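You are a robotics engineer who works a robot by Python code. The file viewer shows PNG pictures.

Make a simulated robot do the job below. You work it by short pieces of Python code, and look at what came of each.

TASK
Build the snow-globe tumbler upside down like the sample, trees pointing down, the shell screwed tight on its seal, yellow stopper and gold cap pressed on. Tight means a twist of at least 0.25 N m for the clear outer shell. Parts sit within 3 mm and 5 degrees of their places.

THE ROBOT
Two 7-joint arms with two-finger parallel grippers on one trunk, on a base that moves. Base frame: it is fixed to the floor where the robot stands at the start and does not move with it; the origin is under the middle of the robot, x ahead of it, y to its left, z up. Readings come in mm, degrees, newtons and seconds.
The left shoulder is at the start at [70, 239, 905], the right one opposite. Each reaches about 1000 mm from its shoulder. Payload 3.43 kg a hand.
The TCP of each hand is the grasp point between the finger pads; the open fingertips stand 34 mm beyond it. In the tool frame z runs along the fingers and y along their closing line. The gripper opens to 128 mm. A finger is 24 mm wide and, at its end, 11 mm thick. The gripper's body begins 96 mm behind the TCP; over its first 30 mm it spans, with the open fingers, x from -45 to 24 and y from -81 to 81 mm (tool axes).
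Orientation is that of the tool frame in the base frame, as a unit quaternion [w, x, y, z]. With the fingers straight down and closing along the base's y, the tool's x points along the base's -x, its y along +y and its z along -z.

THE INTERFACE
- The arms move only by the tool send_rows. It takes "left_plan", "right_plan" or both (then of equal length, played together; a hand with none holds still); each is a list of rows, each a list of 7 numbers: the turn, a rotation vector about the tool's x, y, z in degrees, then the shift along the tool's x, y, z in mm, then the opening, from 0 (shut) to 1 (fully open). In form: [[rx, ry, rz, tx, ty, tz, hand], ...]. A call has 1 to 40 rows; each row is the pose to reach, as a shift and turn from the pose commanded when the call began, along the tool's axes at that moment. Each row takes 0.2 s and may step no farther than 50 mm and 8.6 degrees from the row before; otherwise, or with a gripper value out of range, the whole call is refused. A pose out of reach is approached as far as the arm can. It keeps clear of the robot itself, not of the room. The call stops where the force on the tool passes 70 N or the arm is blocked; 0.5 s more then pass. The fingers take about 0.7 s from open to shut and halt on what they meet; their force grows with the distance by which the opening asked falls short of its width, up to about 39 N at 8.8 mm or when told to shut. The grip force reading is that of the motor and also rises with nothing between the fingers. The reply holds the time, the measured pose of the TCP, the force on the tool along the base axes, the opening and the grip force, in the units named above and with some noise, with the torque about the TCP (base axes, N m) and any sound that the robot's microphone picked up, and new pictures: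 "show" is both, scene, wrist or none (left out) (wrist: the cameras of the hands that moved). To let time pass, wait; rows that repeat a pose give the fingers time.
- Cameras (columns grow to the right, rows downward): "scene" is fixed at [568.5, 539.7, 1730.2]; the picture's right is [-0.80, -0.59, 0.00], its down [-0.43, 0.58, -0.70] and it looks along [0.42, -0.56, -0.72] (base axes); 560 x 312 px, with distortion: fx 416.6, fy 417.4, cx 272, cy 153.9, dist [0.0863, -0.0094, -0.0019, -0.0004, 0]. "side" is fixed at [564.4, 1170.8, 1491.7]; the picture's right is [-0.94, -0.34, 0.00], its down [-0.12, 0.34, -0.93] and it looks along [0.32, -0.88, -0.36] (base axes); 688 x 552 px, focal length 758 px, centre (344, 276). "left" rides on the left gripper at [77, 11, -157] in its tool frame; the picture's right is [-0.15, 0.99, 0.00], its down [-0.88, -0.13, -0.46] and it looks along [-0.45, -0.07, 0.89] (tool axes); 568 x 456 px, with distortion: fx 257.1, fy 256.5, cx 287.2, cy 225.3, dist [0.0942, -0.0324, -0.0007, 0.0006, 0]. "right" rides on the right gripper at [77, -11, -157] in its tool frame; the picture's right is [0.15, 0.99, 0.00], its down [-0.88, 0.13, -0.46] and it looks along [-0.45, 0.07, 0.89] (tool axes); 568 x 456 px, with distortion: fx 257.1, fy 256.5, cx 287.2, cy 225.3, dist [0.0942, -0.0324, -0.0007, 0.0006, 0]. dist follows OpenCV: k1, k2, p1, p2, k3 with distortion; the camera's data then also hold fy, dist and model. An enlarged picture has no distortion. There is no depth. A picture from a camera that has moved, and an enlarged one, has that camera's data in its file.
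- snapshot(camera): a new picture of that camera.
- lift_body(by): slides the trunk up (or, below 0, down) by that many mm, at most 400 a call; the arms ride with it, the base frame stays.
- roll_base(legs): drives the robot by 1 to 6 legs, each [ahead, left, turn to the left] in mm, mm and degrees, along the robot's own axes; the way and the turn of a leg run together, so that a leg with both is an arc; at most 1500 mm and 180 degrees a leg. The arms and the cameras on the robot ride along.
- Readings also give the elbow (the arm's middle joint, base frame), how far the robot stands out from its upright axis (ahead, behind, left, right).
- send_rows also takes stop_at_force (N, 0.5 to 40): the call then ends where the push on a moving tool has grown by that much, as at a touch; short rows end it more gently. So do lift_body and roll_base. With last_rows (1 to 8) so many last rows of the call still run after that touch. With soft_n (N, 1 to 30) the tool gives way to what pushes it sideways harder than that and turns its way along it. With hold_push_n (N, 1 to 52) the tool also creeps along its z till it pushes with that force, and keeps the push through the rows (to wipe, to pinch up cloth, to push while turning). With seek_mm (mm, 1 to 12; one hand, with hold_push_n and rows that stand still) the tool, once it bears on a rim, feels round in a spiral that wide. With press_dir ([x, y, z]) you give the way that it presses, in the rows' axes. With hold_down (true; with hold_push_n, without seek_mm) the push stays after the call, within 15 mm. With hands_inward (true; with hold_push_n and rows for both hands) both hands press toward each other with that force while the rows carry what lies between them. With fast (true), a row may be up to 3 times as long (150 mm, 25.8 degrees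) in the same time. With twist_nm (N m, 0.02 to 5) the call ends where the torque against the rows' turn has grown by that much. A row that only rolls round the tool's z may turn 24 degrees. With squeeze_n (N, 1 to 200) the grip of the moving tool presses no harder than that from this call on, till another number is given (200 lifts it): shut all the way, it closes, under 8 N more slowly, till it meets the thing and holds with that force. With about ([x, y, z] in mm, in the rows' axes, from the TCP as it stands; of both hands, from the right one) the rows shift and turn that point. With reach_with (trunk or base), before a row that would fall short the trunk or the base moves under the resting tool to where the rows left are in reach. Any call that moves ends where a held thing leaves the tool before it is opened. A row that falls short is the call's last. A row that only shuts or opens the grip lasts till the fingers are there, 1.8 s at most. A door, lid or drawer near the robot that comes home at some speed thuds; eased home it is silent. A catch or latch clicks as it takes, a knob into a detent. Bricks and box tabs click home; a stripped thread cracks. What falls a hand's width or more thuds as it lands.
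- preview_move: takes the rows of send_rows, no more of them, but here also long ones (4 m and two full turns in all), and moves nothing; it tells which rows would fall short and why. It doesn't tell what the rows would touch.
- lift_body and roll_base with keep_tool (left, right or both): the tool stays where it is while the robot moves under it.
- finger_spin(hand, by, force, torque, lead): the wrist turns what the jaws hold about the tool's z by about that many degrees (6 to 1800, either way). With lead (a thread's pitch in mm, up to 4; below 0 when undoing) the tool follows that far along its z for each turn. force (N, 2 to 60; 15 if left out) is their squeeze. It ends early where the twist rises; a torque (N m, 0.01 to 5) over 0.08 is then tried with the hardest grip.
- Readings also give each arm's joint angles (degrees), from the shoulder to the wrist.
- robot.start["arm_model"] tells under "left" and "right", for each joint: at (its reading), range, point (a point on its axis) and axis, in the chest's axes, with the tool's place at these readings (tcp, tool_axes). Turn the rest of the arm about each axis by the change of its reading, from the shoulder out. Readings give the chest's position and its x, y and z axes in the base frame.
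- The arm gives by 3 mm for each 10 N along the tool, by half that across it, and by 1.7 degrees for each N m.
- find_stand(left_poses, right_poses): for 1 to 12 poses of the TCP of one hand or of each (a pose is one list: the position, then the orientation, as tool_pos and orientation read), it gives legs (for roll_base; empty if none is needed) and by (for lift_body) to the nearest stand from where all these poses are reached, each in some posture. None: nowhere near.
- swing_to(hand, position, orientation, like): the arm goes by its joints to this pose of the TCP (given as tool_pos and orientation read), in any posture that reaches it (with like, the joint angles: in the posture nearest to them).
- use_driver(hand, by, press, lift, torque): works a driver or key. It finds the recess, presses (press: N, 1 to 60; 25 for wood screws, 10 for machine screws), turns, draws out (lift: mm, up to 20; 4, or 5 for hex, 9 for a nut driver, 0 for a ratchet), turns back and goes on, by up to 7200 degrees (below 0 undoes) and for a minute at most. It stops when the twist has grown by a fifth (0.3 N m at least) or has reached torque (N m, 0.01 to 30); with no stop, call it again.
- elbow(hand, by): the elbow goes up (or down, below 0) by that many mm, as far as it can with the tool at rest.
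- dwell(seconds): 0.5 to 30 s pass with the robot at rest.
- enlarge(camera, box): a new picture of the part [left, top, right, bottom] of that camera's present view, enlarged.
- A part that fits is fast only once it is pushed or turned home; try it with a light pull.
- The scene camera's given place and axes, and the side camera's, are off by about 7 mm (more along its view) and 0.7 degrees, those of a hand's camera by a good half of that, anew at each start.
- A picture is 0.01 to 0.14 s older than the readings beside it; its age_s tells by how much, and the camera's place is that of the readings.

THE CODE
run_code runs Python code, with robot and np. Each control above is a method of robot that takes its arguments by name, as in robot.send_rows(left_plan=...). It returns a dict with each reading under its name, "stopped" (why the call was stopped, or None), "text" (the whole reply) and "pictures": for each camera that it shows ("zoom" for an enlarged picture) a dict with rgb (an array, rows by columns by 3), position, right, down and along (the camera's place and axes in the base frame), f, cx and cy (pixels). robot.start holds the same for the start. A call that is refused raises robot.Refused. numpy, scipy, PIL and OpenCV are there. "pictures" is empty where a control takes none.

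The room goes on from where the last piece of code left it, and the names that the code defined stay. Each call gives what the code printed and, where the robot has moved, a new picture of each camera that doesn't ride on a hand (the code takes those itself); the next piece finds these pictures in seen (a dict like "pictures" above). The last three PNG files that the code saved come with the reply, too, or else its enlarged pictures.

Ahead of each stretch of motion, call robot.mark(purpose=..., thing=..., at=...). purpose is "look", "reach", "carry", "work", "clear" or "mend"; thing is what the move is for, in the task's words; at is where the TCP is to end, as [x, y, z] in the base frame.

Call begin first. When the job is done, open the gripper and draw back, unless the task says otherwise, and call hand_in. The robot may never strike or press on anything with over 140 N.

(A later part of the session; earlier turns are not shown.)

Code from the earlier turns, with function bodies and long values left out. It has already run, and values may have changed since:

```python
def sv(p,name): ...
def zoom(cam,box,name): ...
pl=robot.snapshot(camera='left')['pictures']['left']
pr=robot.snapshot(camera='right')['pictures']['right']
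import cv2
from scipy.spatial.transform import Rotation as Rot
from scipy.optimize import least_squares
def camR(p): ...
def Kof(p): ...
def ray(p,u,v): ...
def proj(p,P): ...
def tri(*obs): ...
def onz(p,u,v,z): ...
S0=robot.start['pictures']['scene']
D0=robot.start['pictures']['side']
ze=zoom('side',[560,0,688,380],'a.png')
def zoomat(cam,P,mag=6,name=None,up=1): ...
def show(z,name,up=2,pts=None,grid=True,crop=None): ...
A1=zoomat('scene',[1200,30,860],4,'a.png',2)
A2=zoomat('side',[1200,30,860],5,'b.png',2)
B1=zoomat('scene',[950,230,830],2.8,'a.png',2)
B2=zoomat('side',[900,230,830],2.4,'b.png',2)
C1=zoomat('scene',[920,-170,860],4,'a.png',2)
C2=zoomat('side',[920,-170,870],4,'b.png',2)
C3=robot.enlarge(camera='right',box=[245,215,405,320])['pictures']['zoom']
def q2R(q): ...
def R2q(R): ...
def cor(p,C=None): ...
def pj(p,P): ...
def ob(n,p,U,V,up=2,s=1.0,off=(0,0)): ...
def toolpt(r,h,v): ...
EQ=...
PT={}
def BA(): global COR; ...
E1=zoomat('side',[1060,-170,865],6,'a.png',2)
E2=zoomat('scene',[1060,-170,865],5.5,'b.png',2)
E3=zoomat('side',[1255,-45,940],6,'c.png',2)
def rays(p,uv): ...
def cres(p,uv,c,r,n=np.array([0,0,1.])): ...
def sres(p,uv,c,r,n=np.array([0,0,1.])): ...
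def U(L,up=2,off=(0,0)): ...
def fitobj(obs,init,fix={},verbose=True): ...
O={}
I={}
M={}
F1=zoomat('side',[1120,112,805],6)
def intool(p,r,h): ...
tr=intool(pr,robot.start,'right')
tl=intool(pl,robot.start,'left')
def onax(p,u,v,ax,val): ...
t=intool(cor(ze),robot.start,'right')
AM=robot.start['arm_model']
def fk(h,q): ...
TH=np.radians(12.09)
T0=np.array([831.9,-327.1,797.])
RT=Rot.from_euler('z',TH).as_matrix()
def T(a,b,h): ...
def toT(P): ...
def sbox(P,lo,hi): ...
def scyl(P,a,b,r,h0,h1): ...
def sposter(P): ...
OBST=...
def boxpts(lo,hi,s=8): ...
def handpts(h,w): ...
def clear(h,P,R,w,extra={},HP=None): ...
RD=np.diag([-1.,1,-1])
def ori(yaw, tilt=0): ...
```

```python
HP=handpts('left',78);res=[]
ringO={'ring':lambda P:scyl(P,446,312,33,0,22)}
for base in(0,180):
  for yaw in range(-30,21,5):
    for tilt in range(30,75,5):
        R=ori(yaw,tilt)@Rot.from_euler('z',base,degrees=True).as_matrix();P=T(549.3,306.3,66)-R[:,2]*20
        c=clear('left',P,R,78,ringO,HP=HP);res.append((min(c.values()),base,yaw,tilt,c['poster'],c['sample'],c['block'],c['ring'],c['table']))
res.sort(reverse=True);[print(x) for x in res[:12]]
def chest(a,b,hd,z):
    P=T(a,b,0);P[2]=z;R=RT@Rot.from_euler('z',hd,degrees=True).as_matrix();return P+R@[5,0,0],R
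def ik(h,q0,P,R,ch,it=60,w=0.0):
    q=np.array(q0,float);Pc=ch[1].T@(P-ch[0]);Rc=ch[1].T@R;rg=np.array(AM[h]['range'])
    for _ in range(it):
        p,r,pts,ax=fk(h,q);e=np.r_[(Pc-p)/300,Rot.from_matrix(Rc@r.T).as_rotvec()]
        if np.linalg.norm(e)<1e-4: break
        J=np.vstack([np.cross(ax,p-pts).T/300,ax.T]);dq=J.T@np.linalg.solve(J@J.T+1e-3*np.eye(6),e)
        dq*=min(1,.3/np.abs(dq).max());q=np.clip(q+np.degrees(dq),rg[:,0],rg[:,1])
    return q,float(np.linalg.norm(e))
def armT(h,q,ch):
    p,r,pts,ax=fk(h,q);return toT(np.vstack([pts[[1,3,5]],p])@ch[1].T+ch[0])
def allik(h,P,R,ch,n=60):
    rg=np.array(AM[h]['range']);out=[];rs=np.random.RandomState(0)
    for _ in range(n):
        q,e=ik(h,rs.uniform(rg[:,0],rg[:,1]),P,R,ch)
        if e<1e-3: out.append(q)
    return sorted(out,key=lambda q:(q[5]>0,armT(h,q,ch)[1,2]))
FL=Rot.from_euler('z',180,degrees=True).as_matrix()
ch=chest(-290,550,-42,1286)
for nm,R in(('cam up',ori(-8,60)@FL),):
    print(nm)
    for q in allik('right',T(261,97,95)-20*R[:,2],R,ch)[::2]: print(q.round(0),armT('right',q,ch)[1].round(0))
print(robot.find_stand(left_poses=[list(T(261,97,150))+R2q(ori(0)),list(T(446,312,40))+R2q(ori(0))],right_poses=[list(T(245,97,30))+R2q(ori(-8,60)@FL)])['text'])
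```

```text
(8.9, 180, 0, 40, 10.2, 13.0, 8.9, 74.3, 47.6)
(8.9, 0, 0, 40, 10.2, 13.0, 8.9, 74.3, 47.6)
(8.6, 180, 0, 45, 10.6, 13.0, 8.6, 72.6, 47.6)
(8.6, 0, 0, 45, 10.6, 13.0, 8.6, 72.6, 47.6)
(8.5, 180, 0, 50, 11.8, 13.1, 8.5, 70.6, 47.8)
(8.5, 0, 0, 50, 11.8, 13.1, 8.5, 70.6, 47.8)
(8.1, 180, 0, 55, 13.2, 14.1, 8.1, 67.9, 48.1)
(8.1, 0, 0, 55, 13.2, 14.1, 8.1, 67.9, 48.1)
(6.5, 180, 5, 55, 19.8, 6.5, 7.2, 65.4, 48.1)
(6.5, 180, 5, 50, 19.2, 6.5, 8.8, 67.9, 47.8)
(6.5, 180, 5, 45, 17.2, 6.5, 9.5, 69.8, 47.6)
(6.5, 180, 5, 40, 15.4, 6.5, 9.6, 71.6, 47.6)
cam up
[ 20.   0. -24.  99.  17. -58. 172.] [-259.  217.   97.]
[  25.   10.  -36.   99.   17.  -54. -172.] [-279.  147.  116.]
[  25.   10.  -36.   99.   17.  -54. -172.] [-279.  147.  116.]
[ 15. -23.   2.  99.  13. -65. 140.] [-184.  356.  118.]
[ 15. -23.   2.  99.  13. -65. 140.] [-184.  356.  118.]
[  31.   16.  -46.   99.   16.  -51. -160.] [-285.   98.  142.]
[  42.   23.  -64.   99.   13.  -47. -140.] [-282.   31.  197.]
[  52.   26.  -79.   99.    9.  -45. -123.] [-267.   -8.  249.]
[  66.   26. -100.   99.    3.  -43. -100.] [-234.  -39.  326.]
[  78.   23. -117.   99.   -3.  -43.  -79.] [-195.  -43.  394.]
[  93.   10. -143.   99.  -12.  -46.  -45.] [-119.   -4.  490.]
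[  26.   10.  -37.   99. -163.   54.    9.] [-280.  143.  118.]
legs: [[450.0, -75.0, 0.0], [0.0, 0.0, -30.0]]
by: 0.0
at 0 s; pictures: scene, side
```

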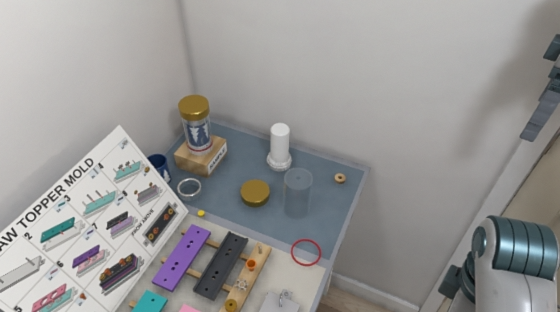

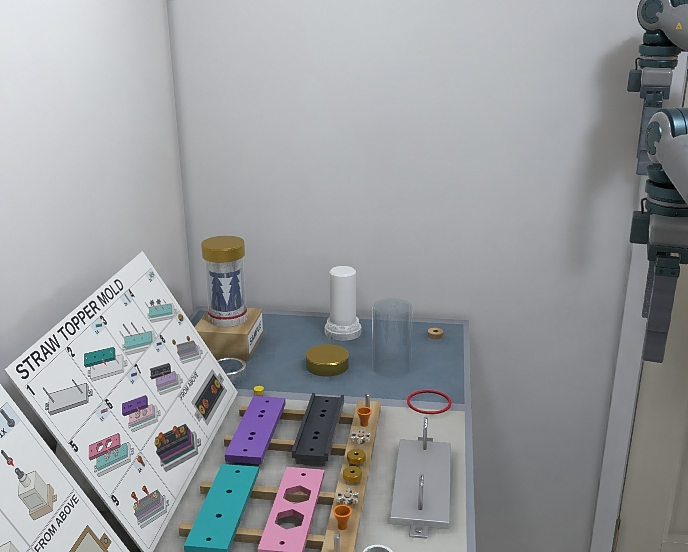

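```python
ch=chest(-290,550,-42,1286)
ch0=(np.array([4.1,.9,906.4]),np.eye(3))
Rr=ori(-8,56)
for nm,P,R in(('place',T(261,97,95)-20*Rr[:,2],Rr),('above',T(261,97,225)-20*Rr[:,2],Rr),('flange',T(261,97,16)-22*Rr[:,2],Rr),('ready',T(20,150,170),ori(-8,50))):
    q,e=ik('right',[15,0,-20,100,15,-60,0],P,R,ch);print(nm,q.round(0),round(e,4),armT('right',q,ch)[:3].round(0).tolist())
qready=q
def seg(h,qa,qb,c,n=12):
    A=np.array([armT(h,qa+(qb-qa)*t,c) for t in np.linspace(0,1,n)]);p=A[:,3];d=p[-1]-p[0];t=np.clip((p-p[0])@d/(d@d),0,1)
    return np.linalg.norm(p-p[0]-np.outer(t,d),axis=1).max(),A[:,1:,1].min(),min(p[0,2],p[-1,2])-p[:,2].min(),np.linalg.norm(np.diff(p,axis=0),axis=1).sum(),A
q0=np.array(AM['right']['at'])
s=seg('right',q0,qready,ch0);print(s[:4]);print(s[4][:,1:].reshape(12,-1).round(0))
print(robot.snapshot(camera='right').keys())
```

```text
place [ 22.   0. -25.  99.  16. -63.  -5.] 0.0 [[-397.0, 324.0, 489.0], [-250.0, 205.0, 104.0], [51.0, 126.0, 238.0]]
above [ 31.  -2. -23. 109.  17. -82.  -1.] 0.0001 [[-397.0, 324.0, 489.0], [-194.0, 177.0, 140.0], [51.0, 126.0, 368.0]]
flange [ 19.   1. -26.  90.  17. -51.  -8.] 0.0 [[-397.0, 324.0, 489.0], [-270.0, 217.0, 93.0], [49.0, 127.0, 160.0]]
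ready [  7.  12. -19. 141.  21. -92.   2.] 0.0 [[-397.0, 324.0, 489.0], [-388.0, 210.0, 75.0], [-159.0, 175.0, 322.0]]
(np.float64(479.6989836575342), np.float64(-335.2270693774196), np.float64(0.0), np.float64(1765.7397183291193))
[[-520.  295.  484. -304.   92.  646. -302.   92.  410.]
 [-447.  257.  436. -268.  -12.  538. -287.  -61.  308.]
 [-386.  222.  372. -272.  -89.  439. -336. -195.  238.]
 [-341.  193.  293. -300. -136.  362. -415. -291.  227.]
 [-314.  169.  205. -331. -152.  311. -475. -335.  275.]
 [-306.  151.  112. -352. -140.  278. -477. -326.  353.]
 [-320.  139.   18. -356. -105.  249. -409. -267.  412.]
 [-353.  133.  -73. -347.  -51.  211. -293. -169.  408.]
 [-407.  132. -155. -338.   17.  156. -179.  -48.  317.]
 [-478.  135. -224. -345.   91.   84. -119.   83.  154.]
 [-564.  142. -275. -379.  167.    7. -151.  205.  -40.]
 [-661.  151. -304. -445.  235.  -58. -277.  303. -210.]]
dict_keys(['stopped', 'text', 'taken', 'pictures'])
at 0 s; pictures: none, as the robot has not moved
```

```python
from scipy.optimize import minimize
ch=chest(-300,550,-42,1356)
Rr=ori(-8,56)
for nm,P,R in(('place',T(261,97,95)-20*Rr[:,2],Rr),('above',T(261,97,225)-20*Rr[:,2],Rr),('flange',T(261,97,16)-22*Rr[:,2],Rr),('ready',T(40,150,130),ori(-8,48))):
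    q,e=ik('right',[15,0,-20,100,15,-60,0],P,R,ch);print(nm,q.round(0),round(e,4),armT('right',q,ch)[:3].round(0).tolist())
qready=q
HPr=handpts('right',128)[::12]
def wallb(h,q,c):
    p,r,pts,ax=fk(h,q);X=toT((HPr@r.T+p)@c[1].T+c[0]);A=armT(h,q,c);return min(X[:,1].min(),A[1:3,1].min()-65)
def cost(w,c=ch0,verbose=False):
    s1=seg('right',q0,w,c,8);s2=seg('right',w,qready,c,10)
    wb=min([wallb('right',q0+(w-q0)*t,c)-60*t for t in np.linspace(0.1,1,6)]+[wallb('right',w+(qready-w)*t,c)-40 for t in np.linspace(0,1,8)])
    if verbose: print(np.round(s1[:4]),np.round(s2[:4]),wb);print(s1[4][:,1:].reshape(8,-1).round(0));print(s2[4][:,1:].reshape(10,-1).round(0))
    return s1[3]+s2[3]+20*max(0,s1[0]-130)+20*max(0,s2[0]-130)+20*max(0,10-wb)+20*max(0,s1[2]-15)+20*max(0,s2[2]-15)+2*(np.abs(w-q0).max()+np.abs(w-qready).max())
rg=np.array(AM['right']['range'])+[8,-8]
so=minimize(cost,[100,-12,50,15,60,20,80],method='Powell',bounds=rg,options=dict(maxfev=1500))
print(so.x.round(0),so.fun);cost(so.x,verbose=True)
```

```text
place [ 20.   0. -26.  89.  16. -52.  -8.] 0.0 [[-407.0, 324.0, 559.0], [-268.0, 215.0, 168.0], [51.0, 126.0, 238.0]]
above [ 27.  -1. -24. 103.  16. -71.  -3.] 0.0 [[-407.0, 324.0, 559.0], [-229.0, 193.0, 191.0], [51.0, 126.0, 368.0]]
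flange [ 19.   0. -27.  78.  19. -40. -12.] 0.0 [[-407.0, 324.0, 559.0], [-276.0, 221.0, 163.0], [49.0, 127.0, 160.0]]
ready [  1.  12. -23. 126.  16. -74.  -3.] 0.0 [[-407.0, 324.0, 559.0], [-429.0, 244.0, 138.0], [-134.0, 174.0, 288.0]]
[104. -15.  52.  32. 129.   9. -20.] 5313.366615491584
[130. -55.   2. 574.] [ 141.  -48.    0. 1085.] -133.6872433456968
[[-520.  295.  484. -304.   92.  646. -302.   92.  410.]
 [-479.  283.  460. -277.   72.  631. -213.   33.  407.]
 [-441.  271.  431. -247.   64.  614. -131.  -17.  425.]
 [-407.  262.  398. -211.   67.  592.  -57.  -49.  456.]
 [-377.  255.  361. -170.   78.  561.   11.  -55.  489.]
 [-351.  250.  320. -125.   97.  520.   71.  -34.  512.]
 [-330.  246.  276.  -79.  121.  466.  122.    9.  515.]
 [-313.  245.  230.  -36.  149.  398.  163.   64.  493.]]
[[-313.  245.  230.  -36.  149.  398.  163.   64.  493.]
 [-299.  223.  151.  -35.   85.  311.  134.  -24.  435.]
 [-300.  205.   69.  -50.   44.  231.  104.  -48.  384.]
 [-318.  190.  -12.  -76.   27.  160.   86.  -21.  324.]
 [-351.  179.  -90. -108.   32.   94.   77.   38.  239.]
 [-400.  171. -161. -146.   57.   31.   63.  110.  127.]
 [-463.  167. -221. -193.   97.  -29.   27.  180.   -4.]
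 [-536.  165. -267. -252.  148.  -85.  -40.  239. -133.]
 [-618.  165. -298. -326.  201. -132. -135.  285. -243.]
 [-705.  165. -312. -414.  252. -162. -251.  318. -320.]]
at 0 s; pictures: none, as the robot has not moved
```

```python
so=minimize(cost,[105,-14,20,28,152,5,70],method='Nelder-Mead',bounds=rg,options=dict(maxfev=900,initial_simplex=np.array([105,-14,20,28,152,5,70.])+np.vstack([np.zeros(7),np.diag([-12,4,15,10,-15,15,20])])))
print(so.x.round(0),so.fun);cost(so.x,verbose=True)
```

```text
[102. -15.  58.  15. 156. -29.  81.] 4234.780327076467
[130.   5.   0. 629.] [ 129.   19.    0. 1037.] -90.24983601515996
[[-520.  295.  484. -304.   92.  646. -302.   92.  410.]
 [-477.  282.  458. -269.   84.  636. -177.   38.  423.]
 [-438.  271.  428. -228.   87.  618.  -65.    6.  467.]
 [-403.  261.  393. -180.  100.  590.   25.    5.  523.]
 [-372.  254.  353. -129.  122.  548.   89.   32.  565.]
 [-346.  248.  311.  -76.  150.  489.  129.   72.  576.]
 [-325.  244.  264.  -27.  181.  412.  151.  106.  547.]
 [-309.  242.  216.   12.  213.  317.  160.  121.  476.]]
[[-309.  242.  216.   12.  213.  317.  160.  121.  476.]
 [-298.  221.  138.   14.  124.  228.  138.   43.  411.]
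 [-301.  203.   58.   -8.   60.  150.  114.   23.  348.]
 [-320.  188.  -21.  -44.   25.   86.   98.   47.  273.]
 [-355.  178.  -97.  -86.   19.   32.   86.   97.  175.]
 [-404.  171. -165. -131.   39.  -16.   62.  153.   56.]
 [-466.  167. -223. -182.   80.  -62.   17.  206.  -70.]
 [-539.  165. -268. -244.  135. -105.  -54.  250. -184.]
 [-619.  165. -298. -321.  195. -142. -146.  287. -270.]
 [-705.  165. -312. -414.  252. -162. -251.  318. -320.]]
at 0 s; pictures: none, as the robot has not moved
```

```python
from scipy.spatial.transform import Slerp
ch=chest(-305,550,-42,1306)
def simpath(h,q,poses,ch,n=8,pr_=True):
    p,r,_,_=fk(h,q);P0=ch[1]@p+ch[0];R0=ch[1]@r
    for nm,P,R in poses:
        sl=Slerp([0,1],Rot.from_matrix([R0,R]));em=0;j6=999
        for t in np.linspace(0,1,n+1)[1:]:
            q,e=ik(h,q,P0+(P-P0)*t,sl(t).as_matrix(),ch);em=max(em,e);j6=min(j6,abs(q[5]))
        if pr_: print(nm,q.round(0),round(em,3),'min|j6|',round(j6),armT(h,q,ch)[1:3].round(0).tolist())
        P0,R0=P,R
    return q
def hold(s,yv,ang):
    # tool axes for a part whose free end points along s, closing along yv, leaning by ang
    s=s/np.linalg.norm(s);y=yv-s*(yv@s);y/=np.linalg.norm(y);x0=np.cross(y,s);a=np.radians(ang)
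    z=np.cos(a)*s-np.sin(a)*x0;return np.c_[np.cross(y,z),y,z]
print(np.abs(hold(np.array([0,0,-1.]),RT[:,1],45)-ori(0,45)).max())
def rot(ax,d): return Rot.from_rotvec(np.array(ax,float)/np.linalg.norm(ax)*np.radians(d)).as_matrix()
ql=np.array(AM['left']['at'])
for z in np.linspace(906,1306,20): ql,e=ik('left',ql,np.array([496.7,165,1070.6]),RD,(np.array([4,1,z]),np.eye(3)))
print(ql.round(0),e)
sA=RT@np.array([-.56,-.83,0]);cH=T(245,225,280)
RA=hold(sA,rot(sA,-35)@np.array([0,0,-1.]),45);RB=hold(-sA,rot(sA,20)@np.array([0,0,1.]),56)
print('A',(RT.T@RA).T.round(2).tolist(),'B',(RT.T@RB).T.round(2).tolist())
Rs=ori(0,45)
simpath('left',ql,[('seal',T(72,357,35),ori(-20)),('up',T(72,357,200),ori(-10)),('cup',T(261,97,200),ori(0)),('down',T(261,97,50),ori(0)),('up',T(261,97,200),ori(0)),
 ('pre',T(430,306,185),Rs),('sleeve',T(549,306,66)-20*Rs[:,2],Rs),('pre',T(430,306,200),Rs),('hand',cH-26*sA-20*RA[:,2],RA),('ring',T(446,312,42),ori(20)),('cup',T(261,97,200),ori(0)),('shell',T(148,236,130),ori(0)),('high',T(261,97,290),ori(0)),('stop',T(374,369,40),ori(0))],ch)
qready,e=ik('right',[5,10,-20,125,15,-70,0],T(30,150,150),ori(-8,52),ch);print(qready.round(0),armT('right',qready,ch).round(0).tolist())
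simpath('right',qready,[('hand',cH+26*sA-20*RB[:,2],RB),('above',T(261,97,225)-20*Rr[:,2],Rr),('place',T(261,97,95)-20*Rr[:,2],Rr),('flange',T(261,97,16)-22*Rr[:,2],Rr)],ch)
W1=so.x.round(0);chs=(np.array([4.1,150,1306]),np.eye(3));cost(W1,chs,True);print(T(-305,550,0))
```

```text
1.1102230246251565e-16
[ 103.   39. -106.  123.  -86.   78.  -98.] 2.940638403618715e-06
A [[-0.88, -0.26, 0.41], [-0.48, 0.32, -0.82], [0.08, -0.91, -0.41]] B [[0.03, 0.98, -0.19], [-0.28, 0.19, 0.94], [0.96, 0.03, 0.28]]
seal [  76.   28. -117.  122. -120.   70.  -56.] 0.0 min|j6| 70 [[307.0, 560.0, 404.0], [72.0, 357.0, 271.0]]
up [  91.   31. -106.  134. -100.   78.  -45.] 0.0 min|j6| 71 [[324.0, 570.0, 512.0], [72.0, 357.0, 436.0]]
cup [  89.   11. -101.   64.  -86.   79.  -85.] 0.0 min|j6| 77 [[258.0, 430.0, 497.0], [261.0, 97.0, 436.0]]
down [  77.    6. -105.   52.  -90.   69.  -90.] 0.0 min|j6| 69 [[228.0, 412.0, 405.0], [261.0, 97.0, 286.0]]
up [  89.   11. -101.   64.  -86.   79.  -85.] 0.0 min|j6| 70 [[258.0, 430.0, 497.0], [261.0, 97.0, 436.0]]
pre [  96.   33. -125.  102. -134.   80.  -54.] 0.0 min|j6| 76 [[327.0, 585.0, 532.0], [263.0, 306.0, 352.0]]
sleeve [  85.   30. -127.   75. -137.   61.  -62.] 0.0 min|j6| 61 [[319.0, 567.0, 457.0], [368.0, 306.0, 247.0]]
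pre [  98.   33. -125.  102. -133.   80.  -55.] 0.0 min|j6| 64 [[327.0, 588.0, 542.0], [263.0, 306.0, 367.0]]
hand [  71.   62.  -90.  127. -158.   28.   -5.] 0.0 min|j6| 28 [[313.0, 805.0, 438.0], [238.0, 480.0, 384.0]]
ring [  88.   28. -133.   62.  -67.   52.  -92.] 0.0 min|j6| 23 [[318.0, 554.0, 477.0], [446.0, 312.0, 278.0]]
cup [ 100.    6. -126.   64.  -64.   65.  -89.] 0.0 min|j6| 52 [[236.0, 408.0, 567.0], [261.0, 97.0, 436.0]]
shell [ 106.   11. -137.  105.  -82.   44.  -55.] 0.0 min|j6| 44 [[258.0, 449.0, 604.0], [148.0, 236.0, 366.0]]
high [ 107.    7. -124.   65.  -59.   71.  -90.] 0.0 min|j6| 47 [[232.0, 420.0, 622.0], [261.0, 97.0, 526.0]]
stop [  95.   35. -140.   86.  -80.   43.  -93.] 0.0 min|j6| 43 [[331.0, 602.0, 517.0], [374.0, 369.0, 276.0]]
[  4.  12. -22. 134.  18. -80.  -0.] [[-412.0, 324.0, 509.0], [-420.0, 224.0, 92.0], [-154.0, 176.0, 295.0], [30.0, 150.0, 150.0]]
hand [  4. -17. -11. 107.  70. -37.   5.] 0.0 min|j6| 37 [[-279.0, 381.0, 105.0], [-15.0, 196.0, 207.0]]
above [ 32.   1. -28. 105.  18. -76.   3.] 0.0 min|j6| 41 [[-217.0, 159.0, 164.0], [51.0, 126.0, 368.0]]
place [ 24.   2. -29.  94.  16. -58.  -2.] 0.0 min|j6| 58 [[-264.0, 187.0, 130.0], [51.0, 126.0, 238.0]]
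flange [ 21.   3. -30.  85.  17. -46.  -4.] 0.0 min|j6| 46 [[-279.0, 199.0, 120.0], [49.0, 127.0, 160.0]]
[132. 152.   0. 632.] [131. 157.   0. 985.] 50.40224672083754
[[-488.  441.  883. -272.  238. 1045. -271.  237.  809.]
 [-446.  428.  858. -237.  230. 1035. -146.  184.  823.]
 [-407.  417.  827. -196.  233. 1018.  -33.  152.  868.]
 [-371.  407.  792. -149.  247.  990.   57.  152.  924.]
 [-341.  399.  753.  -97.  269.  948.  121.  180.  966.]
 [-315.  394.  710.  -44.  297.  888.  161.  220.  976.]
 [-294.  390.  664.    5.  329.  811.  183.  255.  946.]
 [-278.  388.  615.   44.  361.  715.  192.  270.  874.]]
[[-278.  388.  615.   44.  361.  715.  192.  270.  874.]
 [-267.  366.  540.   43.  267.  633.  160.  185.  821.]
 [-270.  347.  463.   17.  199.  564.  127.  163.  770.]
 [-287.  332.  386.  -22.  163.  509.  105.  191.  707.]
 [-319.  320.  312.  -66.  157.  465.   90.  245.  618.]
 [-365.  312.  245. -112.  179.  425.   69.  306.  507.]
 [-424.  306.  187. -163.  222.  386.   28.  360.  388.]
 [-493.  303.  141. -226.  279.  347.  -37.  403.  279.]
 [-569.  302.  108. -304.  339.  314. -124.  436.  197.]
 [-651.  301.   92. -397.  392.  295. -225.  461.  150.]]
[418.47 146.82 797.  ]
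at 0 s; pictures: none, as the robot has not moved
```

```python
def brief(r,hs=('left','right')):
    print('t',r.get('clock'),'stopped:',r['stopped'])
    for h in hs:
        if h+'_tool_pos' in r: print(h,'T',toT(r[h+'_tool_pos']).round(1),'F',r[h+'_force'],'M',r[h+'_torque'],'w',r[h+'_grip_width'],r[h+'_finger_force'],'q',np.round(r[h+'_joint angles']),'elb',toT(r[h+'_elbow']).round(0))
    std={'stopped','text','clock','pictures','trunk travel left (down, up)','stands out','chest axes','chest position','robot x, y, heading'}
    for k in r:
        if k not in std and not any(k==h+'_'+s for h in('left','right') for s in('tool_pos','orientation','force','torque','grip_width','finger_force','joint angles','elbow')): print('  ',k,':',r[k])
def mark(p,t,at): robot.mark(purpose=p,thing=t,at=[round(float(x),1) for x in at])
mark('reach','seal',[828,37,832])
r=robot.roll_base(legs=[[0,147,0]]);brief(r);print(r['robot x, y, heading'])
if not r['stopped']:
    r=robot.lift_body(by=400,keep_tool='left');print(r['text'])
LAST=r
```

```text
t 2.8 stopped: None
left T [-194.5  695.7  273.8] F [0.1, -0.3, -0.1] M [-0.03, -0.02, 0.0] w 128.1 0.1 q [ 133.   32.  -89.   90.  -51.  111. -113.] elb [-284.  990.  370.]
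right T [-267.1  235.9  404.5] F [-0.5, -0.4, 0.4] M [-0.08, 0.02, 0.01] w 127.9 0.0 q [159. -12. 138.  59.  25. 111. 152.] elb [-511.  422.  496.]
[1.3, 145.7, -0.1]
clock: 9.2
left_tool_pos: [497.2, 312.1, 1070.6]
left_orientation: [-0.001, 0.0, 1.0, -0.001]
left_force: [0.0, 0.6, -0.7]
left_torque: [0.02, 0.01, 0.0]
left_grip_width: 128.1
left_finger_force: 0.1
left_joint angles: [103.1, 39.3, -106.0, 123.2, -85.8, 78.1, -97.9]
left_elbow: [413.4, 633.5, 1376.7]
right_tool_pos: [521.6, -153.6, 1601.1]
right_orientation: [-0.001, 0.001, 1.0, -0.001]
right_force: [-0.1, 0.3, 0.7]
right_torque: [-0.02, 0.01, 0.03]
right_grip_width: 127.9
right_finger_force: 0.0
right_joint angles: [159.3, -12.6, 138.3, 59.4, 24.5, 110.7, 151.4]
right_elbow: [241.8, -17.1, 1691.9]
trunk travel left (down, up): [-786.0, 154.0]
robot x, y, heading: [1.3, 145.7, -0.1]
stands out: [577.0, 299.0, 564.0, 381.0]
chest position: [3.7, 148.7, 1305.7]
chest axes: [[1.0, -0.0015, -0.0036], [0.0015, 1.0, -0.0007], [0.0036, 0.0007, 1.0]]
at 9 s; pictures: scene, side
```

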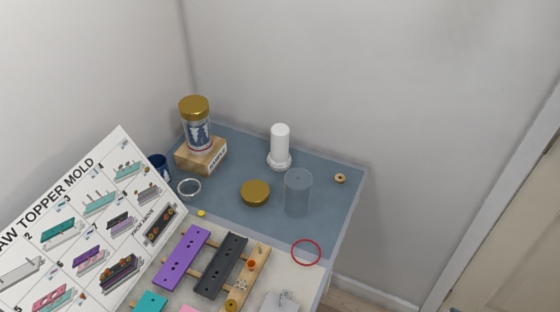

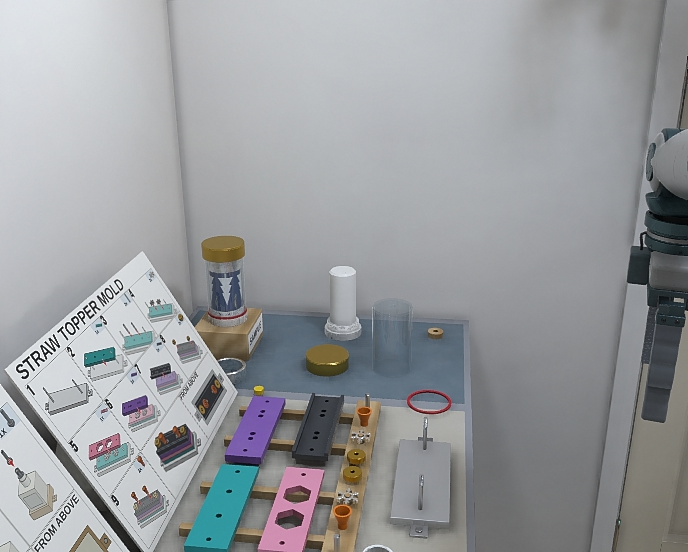

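```python
def chr_(r):
    R=np.array(r['chest axes']).T;U_,_,V=np.linalg.svd(R);return np.array(r['chest position']),U_@V
def snap(h,name=None,up=2):
    p=robot.snapshot(camera=h)['pictures'][h];p['cam']=h
    if name: show(p,name,up)
    return p
R1=snap('right');L1=snap('left')
c=chr_(LAST);q0=np.array(LAST['right_joint angles'])
p,R,_,_=fk('right',q0);print('fk check',c[1]@p+c[0],LAST['right_tool_pos'])
print(np.round(seg('right',q0,W1,c)[:4]))
p,R,_,_=fk('right',W1);pe,Re,_,_=fk('right',qready)
mark('reach','tumbler parts (right hand to its working posture)',c[1]@pe+c[0])
r=robot.swing_to(hand='right',position=list(c[1]@p+c[0]),orientation=R2q(c[1]@R),like=list(W1));brief(r);LAST=r
q1=np.array(r['right_joint angles']);wb=min(wallb('right',q1+(qready-q1)*t,c) for t in np.linspace(0,1,15));print('wall',wb,np.round(seg('right',q1,qready,c)[:4]))
if not r['stopped'] and wb>50:
    r=robot.swing_to(hand='right',position=list(c[1]@pe+c[0]),orientation=R2q(c[1]@Re),like=list(qready));brief(r);LAST=r
```

```text
fk check [ 516.14 -153.57 1604.06] [521.6, -153.6, 1601.1]
[151. 133.   0. 653.]
Traceback (most recent call last):
  File "code21", line 14, in <module>
    r=robot.swing_to(hand='right',position=list(c[1]@p+c[0]),orientation=R2q(c[1]@R),like=list(W1));brief(r);LAST=r
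Refused: it found no way there; nothing moved
at 9 s; pictures: scene, side
```

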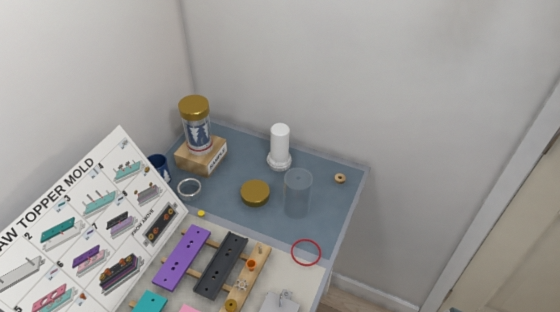

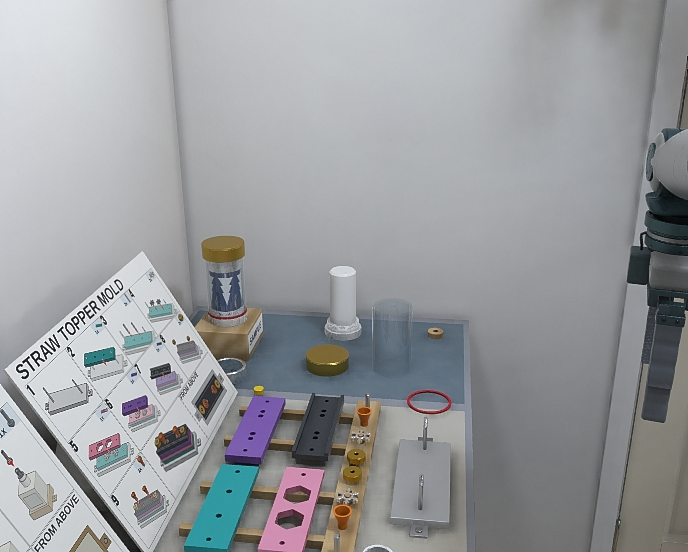

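```python
rg2=rg.copy();rg2[1,0]=-8;rg2[3,0]=24;rg2[4,1]=150
x0=np.array([102,-7,45,26,145,-25,80.])
so=minimize(lambda w:cost(w,c),x0,method='Nelder-Mead',bounds=rg2,options=dict(maxfev=900,initial_simplex=x0+np.vstack([np.zeros(7),np.diag([-12,4,15,10,-15,15,20])])))
W1=so.x.round(0);print(W1,so.fun);cost(W1,c,verbose=True)
```

```text
[113.  -8.  53.  25. 150.  -4.  95.] 3080.94873778589
[105.  68.   0. 556.] [ 131.   57.    0. 1141.] -36.315089155238866
[[-512.  424.  896. -273.  236. 1043. -272.  236.  807.]
 [-475.  407.  877. -261.  201. 1039. -176.  175.  821.]
 [-441.  391.  855. -245.  182. 1035.  -93.  117.  866.]
 [-409.  377.  829. -222.  176. 1026.  -30.   79.  929.]
 [-380.  365.  800. -189.  182. 1011.   16.   68.  994.]
 [-354.  355.  768. -148.  197.  984.   51.   85. 1041.]
 [-331.  347.  732. -101.  217.  943.   80.  117. 1058.]
 [-311.  342.  694.  -51.  240.  885.  105.  150. 1038.]]
[[-311.  342.  694.  -51.  240.  885.  105.  150. 1038.]
 [-284.  322.  613.  -40.  172.  793.   80.   68.  967.]
 [-274.  306.  526.  -50.  132.  709.   55.   57.  907.]
 [-283.  295.  438.  -71.  119.  635.   48.  102.  838.]
 [-309.  287.  353.  -97.  132.  566.   55.  176.  741.]
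 [-352.  284.  274. -130.  166.  500.   55.  258.  614.]
 [-411.  284.  205. -173.  217.  436.   31.  331.  470.]
 [-483.  288.  150. -230.  276.  375.  -27.  389.  332.]
 [-565.  293.  111. -306.  337.  324. -117.  431.  220.]
 [-654.  300.   91. -399.  390.  294. -227.  459.  148.]]
at 9 s; pictures: none, as the robot has not moved
```

```python
def cost2(x,verbose=False):
    Q=[q0,x[:7],x[7:],qready];tot=0
    for a,b in zip(Q[:-1],Q[1:]):
        s=seg('right',a,b,c,7);wb=min(wallb('right',a+(b-a)*t,c) for t in np.linspace(0.15,1,5))
        if verbose: print(np.round(s[:4]),wb);print(s[4][:,1:].reshape(7,-1).round(0))
        tot+=s[3]+20*max(0,s[0]-110)+20*max(0,90-wb)+20*max(0,s[2]-10)+2*np.abs(a-b).max()
    return tot
x0=np.array([125,-8,75,30,120,55,110, 70,-6,5,45,110,-25,50.]);print(cost2(x0))
so=minimize(cost2,x0,method='Nelder-Mead',bounds=np.vstack([rg2,rg2]),options=dict(maxfev=1500,adaptive=True,initial_simplex=x0+np.vstack([np.zeros(14),np.diag([-12,4,15,10,-15,15,20]*2)])))
WV=so.x.round(0).reshape(2,7);print(WV,so.fun);cost2(WV.ravel(),True)
```

```text
4912.129929446833
[[117.  -8.  75.  28. 120.  89.  97.]
 [ 90.  -6.   7.  24. 129.  31.  81.]] 2009.238579005881
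[ 61. 176.   0. 400.] 96.31324101111468
[[-512.  424.  896. -273.  236. 1043. -272.  236.  807.]
 [-472.  406.  876. -251.  204. 1033. -209.  212.  801.]
 [-434.  389.  850. -225.  184. 1020. -146.  191.  798.]
 [-400.  373.  821. -194.  176. 1003.  -84.  179.  794.]
 [-370.  360.  788. -157.  177.  977.  -24.  180.  782.]
 [-343.  348.  751. -114.  187.  940.   35.  195.  757.]
 [-320.  338.  711.  -67.  202.  889.   89.  223.  713.]]
[ 76. 121.   0. 247.] 91.7714730664879
[[-320.  338.  711.  -67.  202.  889.   89.  223.  713.]
 [-308.  335.  686.  -49.  208.  863.  118.  176.  699.]
 [-297.  334.  660.  -29.  219.  832.  144.  141.  692.]
 [-288.  334.  633.   -8.  234.  795.  169.  121.  688.]
 [-280.  335.  604.   12.  252.  753.  196.  121.  683.]
 [-274.  337.  573.   31.  272.  703.  224.  139.  672.]
 [-270.  340.  541.   48.  293.  648.  252.  175.  648.]]
[110. 174.   0. 812.] 95.6283080995278
[[-270.  340.  541.   48.  293.  648.  252.  175.  648.]
 [-278.  321.  435.   29.  262.  564.  228.  174.  654.]
 [-313.  308.  332.  -14.  257.  483.  186.  249.  607.]
 [-372.  300.  241.  -80.  276.  410.  125.  351.  499.]
 [-453.  297.  167. -168.  311.  349.   36.  431.  356.]
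 [-549.  298.  116. -276.  353.  308.  -85.  466.  227.]
 [-654.  300.   91. -399.  390.  294. -227.  459.  148.]]
at 9 s; pictures: none, as the robot has not moved
```

```python
def swingq(h,q):
    global LAST
    c=chr_(LAST);p,R,_,_=fk(h,q)
    r=robot.swing_to(hand=h,position=[float(x) for x in c[1]@p+c[0]+c[1]@[4,0,-4]],orientation=R2q(c[1]@R),like=[float(x) for x in q]);LAST=r;brief(r,[h]);return r
for q in (WV[0],WV[1],qready):
    q1=np.array(LAST['right_joint angles']);wb=min(wallb('right',q1+(q-q1)*t,c) for t in np.linspace(0,1,15));print('wall',wb)
    if wb<60: break
    r=swingq('right',q)
    if r['stopped']: break
```

```text
wall 95.78060776361247
t 13.4 stopped: None
right T [ 93.7 222.1 710.9] F [1.0, -0.9, -0.1] M [0.03, -0.01, 0.05] w 127.9 0.0 q [117.  -9.  77.  31. 118.  89.  96.] elb [-322.  343.  713.]
wall 90.49207355871106
Traceback (most recent call last):
  File "code24", line 9, in <module>
    r=swingq('right',q)
  File "code24", line 5, in swingq
    r=robot.swing_to(hand=h,position=[float(x) for x in c[1]@p+c[0]+c[1]@[4,0,-4]],orientation=R2q(c[1]@R),like=[float(x) for x in q]);LAST=r;brief(r,[h]);return r
Refused: it found no way there; nothing moved
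at 13 s; pictures: scene, side
```

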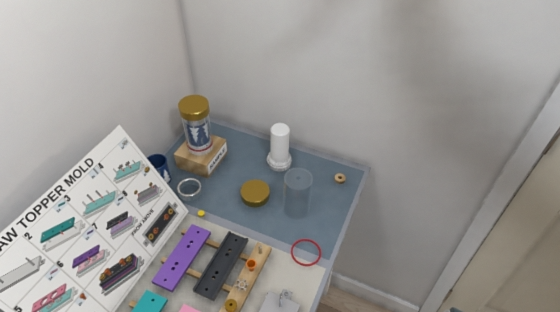

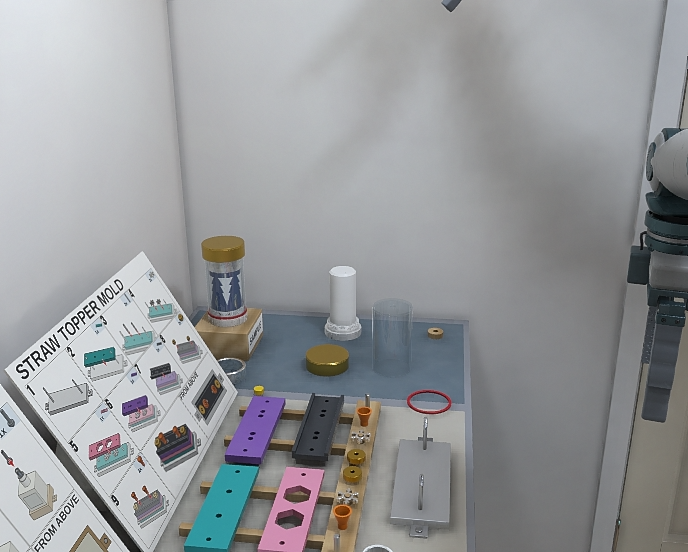

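```python
R2=snap('right','a.png');RR2=LAST
qa=np.array(LAST['right_joint angles'])
def cost3(x,verbose=False):
    Q=[qa,x,qready];tot=0
    for a,b in zip(Q[:-1],Q[1:]):
        s=seg('right',a,b,c,7);wb=min(wallb('right',a+(b-a)*t,c) for t in np.linspace(0.15,1,6))
        if verbose: print(np.round(s[:4]),wb);print(s[4][:,1:].reshape(7,-1).round(0))
        tot+=s[3]+20*max(0,s[0]-110)+20*max(0,90-wb)+20*max(0,s[2]-10)+2*np.abs(a-b).max()
    return tot
rg3=rg2.copy();rg3[3,0]=48;rg3[1,0]=-4
x0=np.array([68,-3,-5,50,115,25,60.])
so=minimize(cost3,x0,method='Nelder-Mead',bounds=rg3,options=dict(maxfev=700,initial_simplex=x0+np.vstack([np.zeros(7),np.diag([-12,4,15,10,-15,15,20])])))
W2=so.x.round(0);print(W2,so.fun);cost3(W2,True)
```

```text
[ 92.  -4.  -2.  48. 149.  53.  58.] 2740.1762257140945
[104.  95.   0. 267.] 65.05137767832126
[[-319.  347.  711.  -70.  203.  889.   87.  224.  714.]
 [-309.  341.  690.  -72.  190.  878.   98.  164.  716.]
 [-299.  336.  667.  -72.  190.  869.  105.  119.  730.]
 [-291.  333.  642.  -68.  202.  860.  113.   95.  753.]
 [-283.  331.  615.  -60.  227.  847.  124.   97.  777.]
 [-277.  331.  587.  -48.  261.  825.  142.  124.  797.]
 [-273.  331.  556.  -32.  305.  793.  167.  178.  802.]]
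[139. 175.   0. 901.] 96.01423083312918
[[-273.  331.  556.  -32.  305.  793.  167.  178.  802.]
 [-277.  313.  447.  -35.  292.  681.  135.  175.  797.]
 [-310.  301.  341.  -63.  294.  572.   93.  260.  745.]
 [-369.  295.  246. -117.  310.  471.   50.  378.  623.]
 [-450.  293.  170. -193.  335.  387.   -8.  467.  449.]
 [-547.  295.  117. -290.  364.  326.  -99.  493.  274.]
 [-654.  300.   91. -399.  390.  294. -227.  459.  148.]]
at 13 s; pictures: a.png
```

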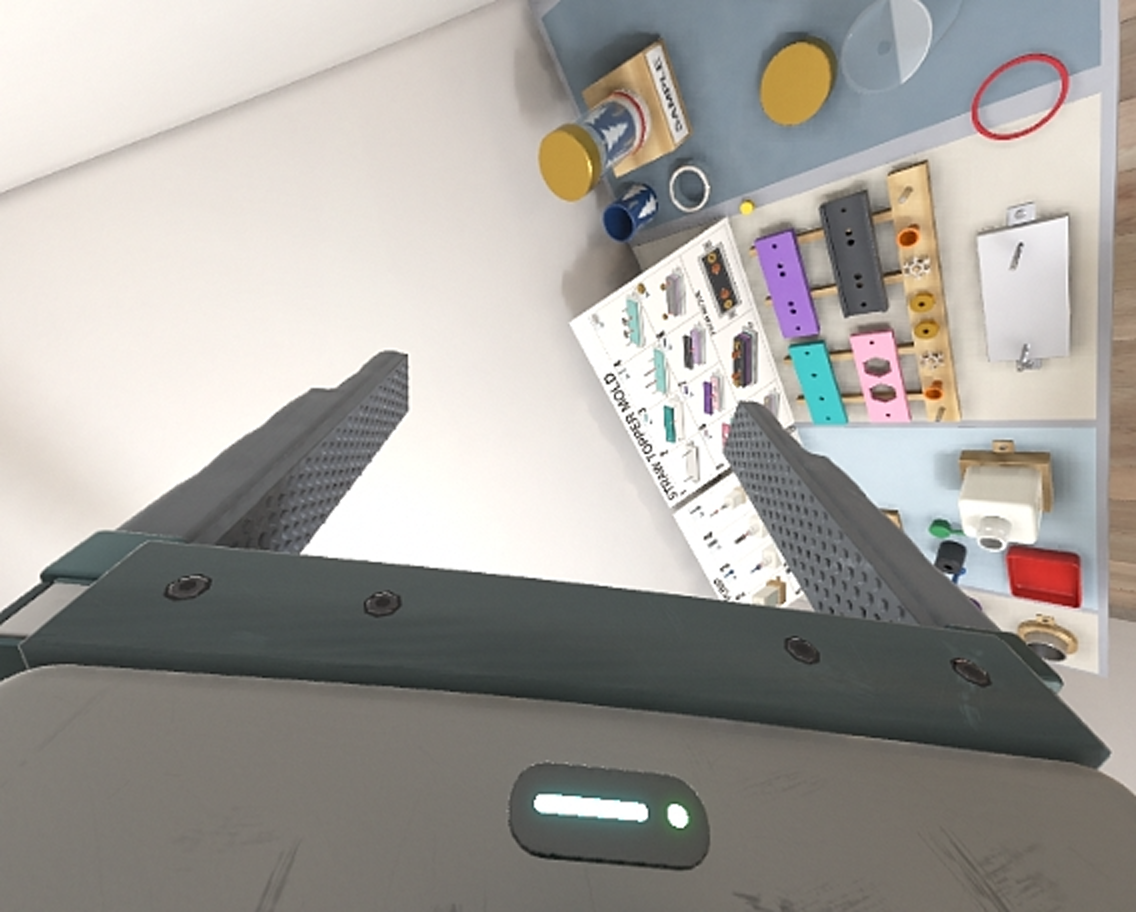

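```python
def hz(h,box,name=None,up=2):
    z=robot.enlarge(camera=h,box=[float(x) for x in box])['pictures']['zoom'];z['cam']=h
    if name: show(z,name,up)
    return z
H1=hz('right',[255,10,415,165],'a.png');H2=hz('right',[370,0,560,130],'b.png');H3=hz('right',[370,85,545,220],'c.png')
```

```text
at 13 s; pictures: a.png, b.png, c.png
```

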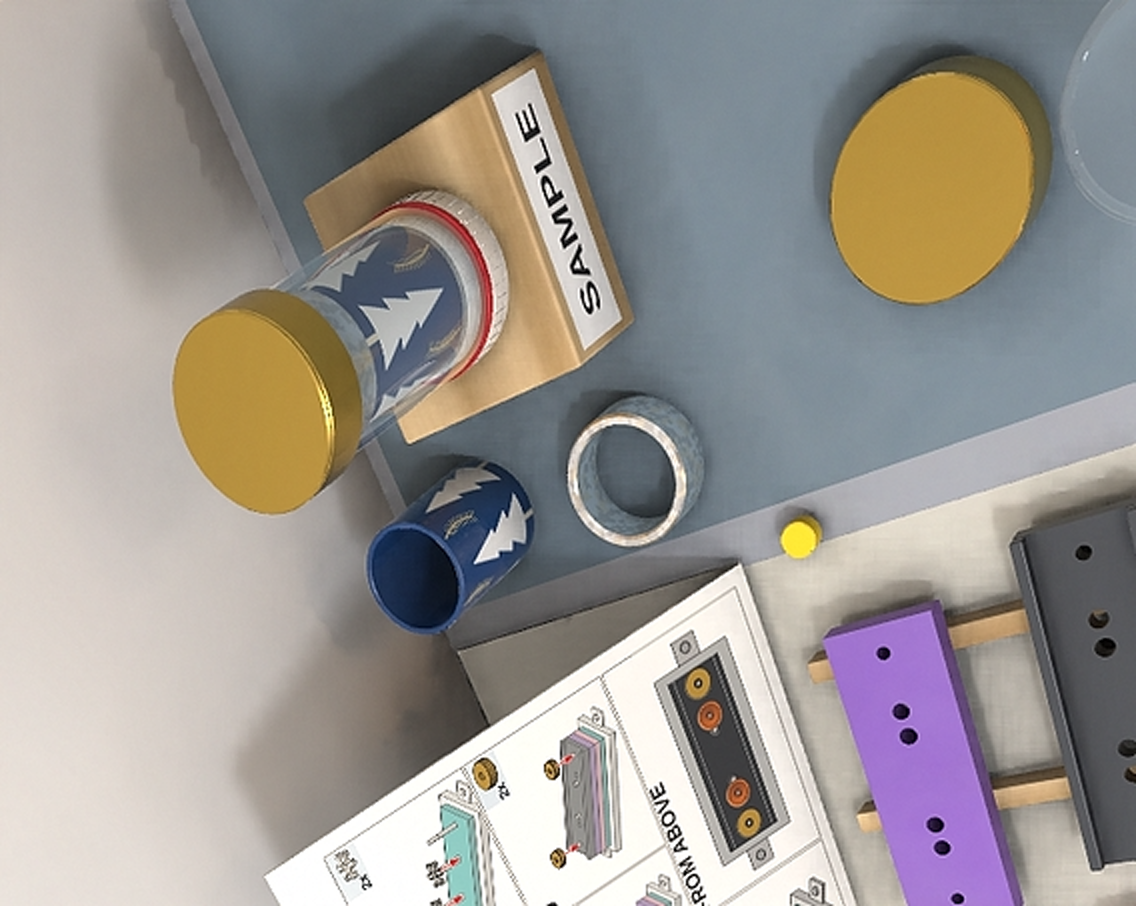

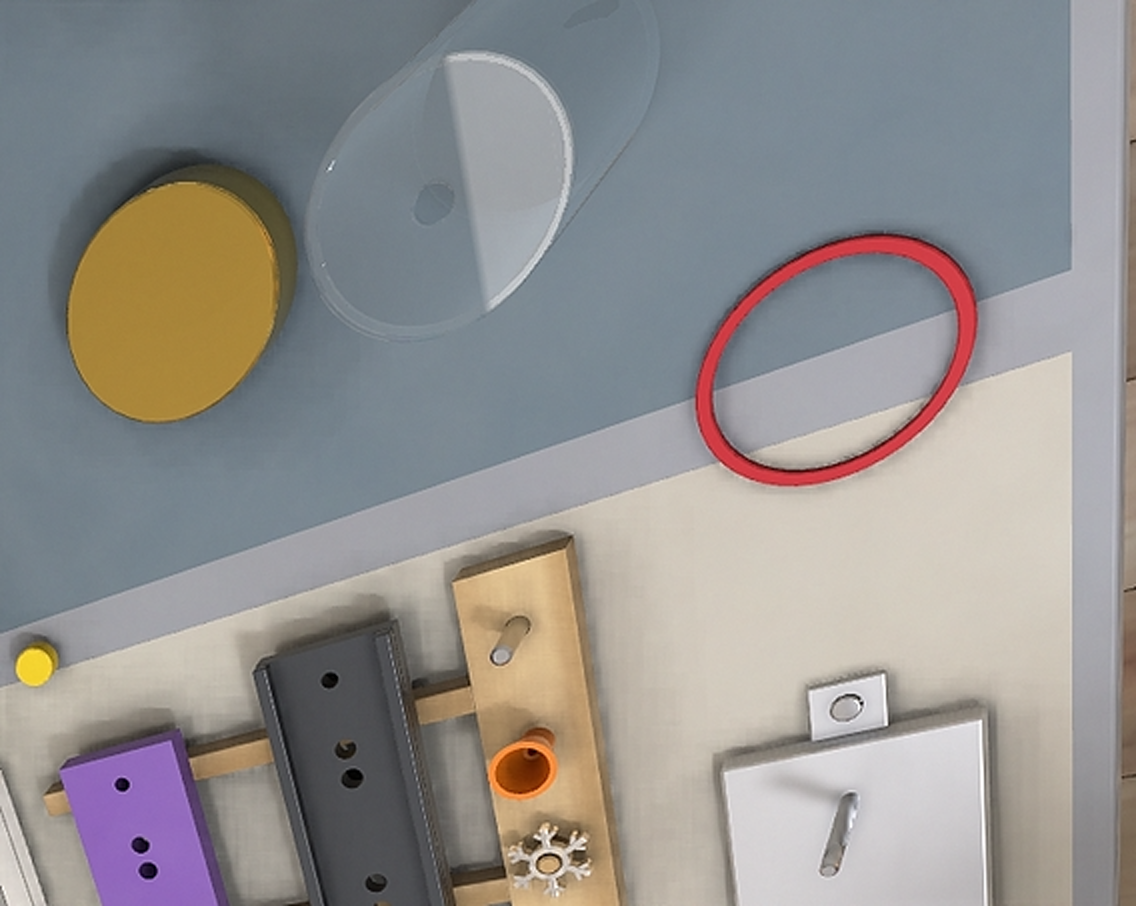

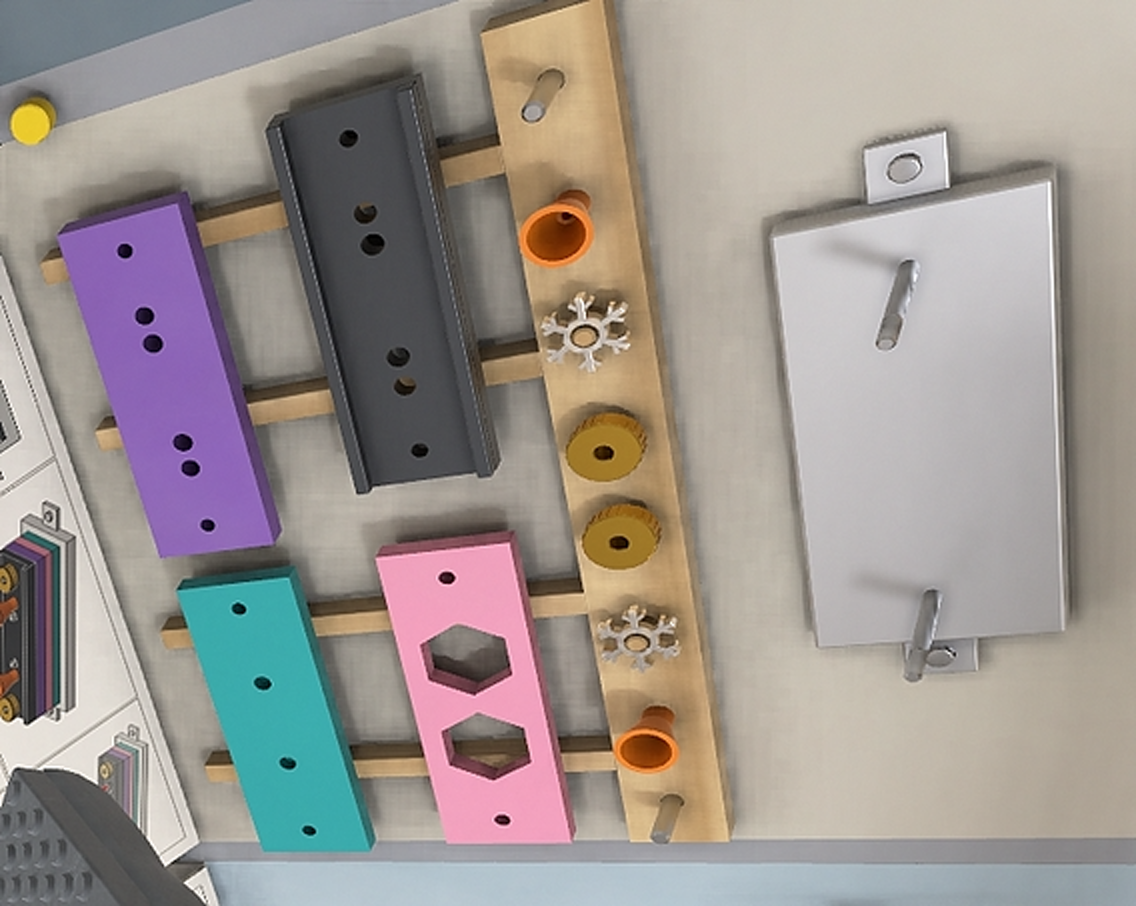

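```python
for n,L in dict(la1=[(H1,584,350)],la2=[(H1,491,94)],la3=[(H1,621,318)],la4=[(H1,535,68)],po1=[(H1,698,683)],po2=[(H1,710,715)],po3=[(H1,482,775)],po4=[(H1,556,858)],
 stop=[(H1,798,538),(H2,34,665),(H3,30,122)],pocorner=[(H1,737,566)],pu1=[(H1,883,653),(H2,122,785),(H3,125,251)],pu2=[(H3,208,525)],bl1=[(H1,1083,552),(H2,330,680),(H3,348,138)],bl2=[(H3,420,450)],
 shellhole=[(H2,433,206)],matFL=[(H2,1071,270),(B2,1257,394)],mat2FR=[(H2,1071,351),(B2,1258,431)],sn1=[(H2,549,863),(H3,585,336)],sn2=[(H3,637,642)],nu1=[(H3,603,453)],nu2=[(H3,619,543)],te1=[(H3,239,608)],te2=[(H3,309,830)],pi2=[(H3,502,820)],
 bo1=[(H2,845,708),(H3,904,169),(B1,933,521)],potop=[(H1,265,877),(D0,286.5,502.5)]).items():
    for p,U_,V in L: ob(n,p,U_,V,s=1.0)
EQ+=[('matFR','matFL',2),('matFL','mat2FR',2)]
print([ (h['position'],h['along']) for h in (H1,H2,H3)])
BA()
for n in('matFR','matFL','wood','stop','shellhole','pocorner','potop','la1'): print(n,PT[n],toT(PT[n]))
for q in (W2,qready):
    q1=np.array(LAST['right_joint angles']);wb=min(wallb('right',q1+(q-q1)*t,c) for t in np.linspace(0,1,15));print('wall',wb)
    if wb<55: break
    r=swingq('right',q)
    if r['stopped']: break
```

```text
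[(array([ 768.7, -199.4, 1596.3]), array([ 0.61,  0.62, -0.49])), (array([ 768.7, -199.4, 1596.3]), array([ 0.61,  0.62, -0.49])), (array([ 768.7, -199.4, 1596.3]), array([ 0.61,  0.62, -0.49]))]
rms 0.29 worst [('pocorner', 'right', array([ 2. , -0.7])), ('la2', 'side', array([-0.1, -1.2])), ('la1', 'side', array([-0.5,  0.8]))]
known [-0.4 -0.  -1.1 -0.2]
scene [ -1.13  -0.64 -14.42   0.13  -0.13   0.29]
side [ 0.69  5.56  0.71 -0.06  0.53 -0.3 ]
left [ 0. -0. -0.  0.  0.  0.]
right [ 0.63  0.65  1.34  0.07 -0.18  0.03]
matFR [ 838.26 -299.26  799.55] [12.05 25.89  2.55]
matFL [768.37  23.92 799.55] [ 11.4  356.54   2.55]
wood [ 881.12 -223.29  811.31] [69.87 91.19 14.31]
stop [1118.83  115.65  813.78] [373.3  372.83  16.78]
shellhole [925.73 -60.44 928.56] [147.6  241.09 131.56]
pocorner [1153.72  129.67  806.61] [410.36 379.23   9.61]
potop [1299.65  160.3  1067.14] [559.46 378.62 270.14]
la1 [1194.75    2.85  853.91] [423.91 246.63  56.91]
wall 65.00985224570084
Traceback (most recent call last):
  File "code27", line 14, in <module>
    r=swingq('right',q)
  File "code24", line 5, in swingq
    r=robot.swing_to(hand=h,position=[float(x) for x in c[1]@p+c[0]+c[1]@[4,0,-4]],orientation=R2q(c[1]@R),like=[float(x) for x in q]);LAST=r;brief(r,[h]);return r
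Refused: it found no way there; nothing moved
at 13 s; pictures: scene, side
```

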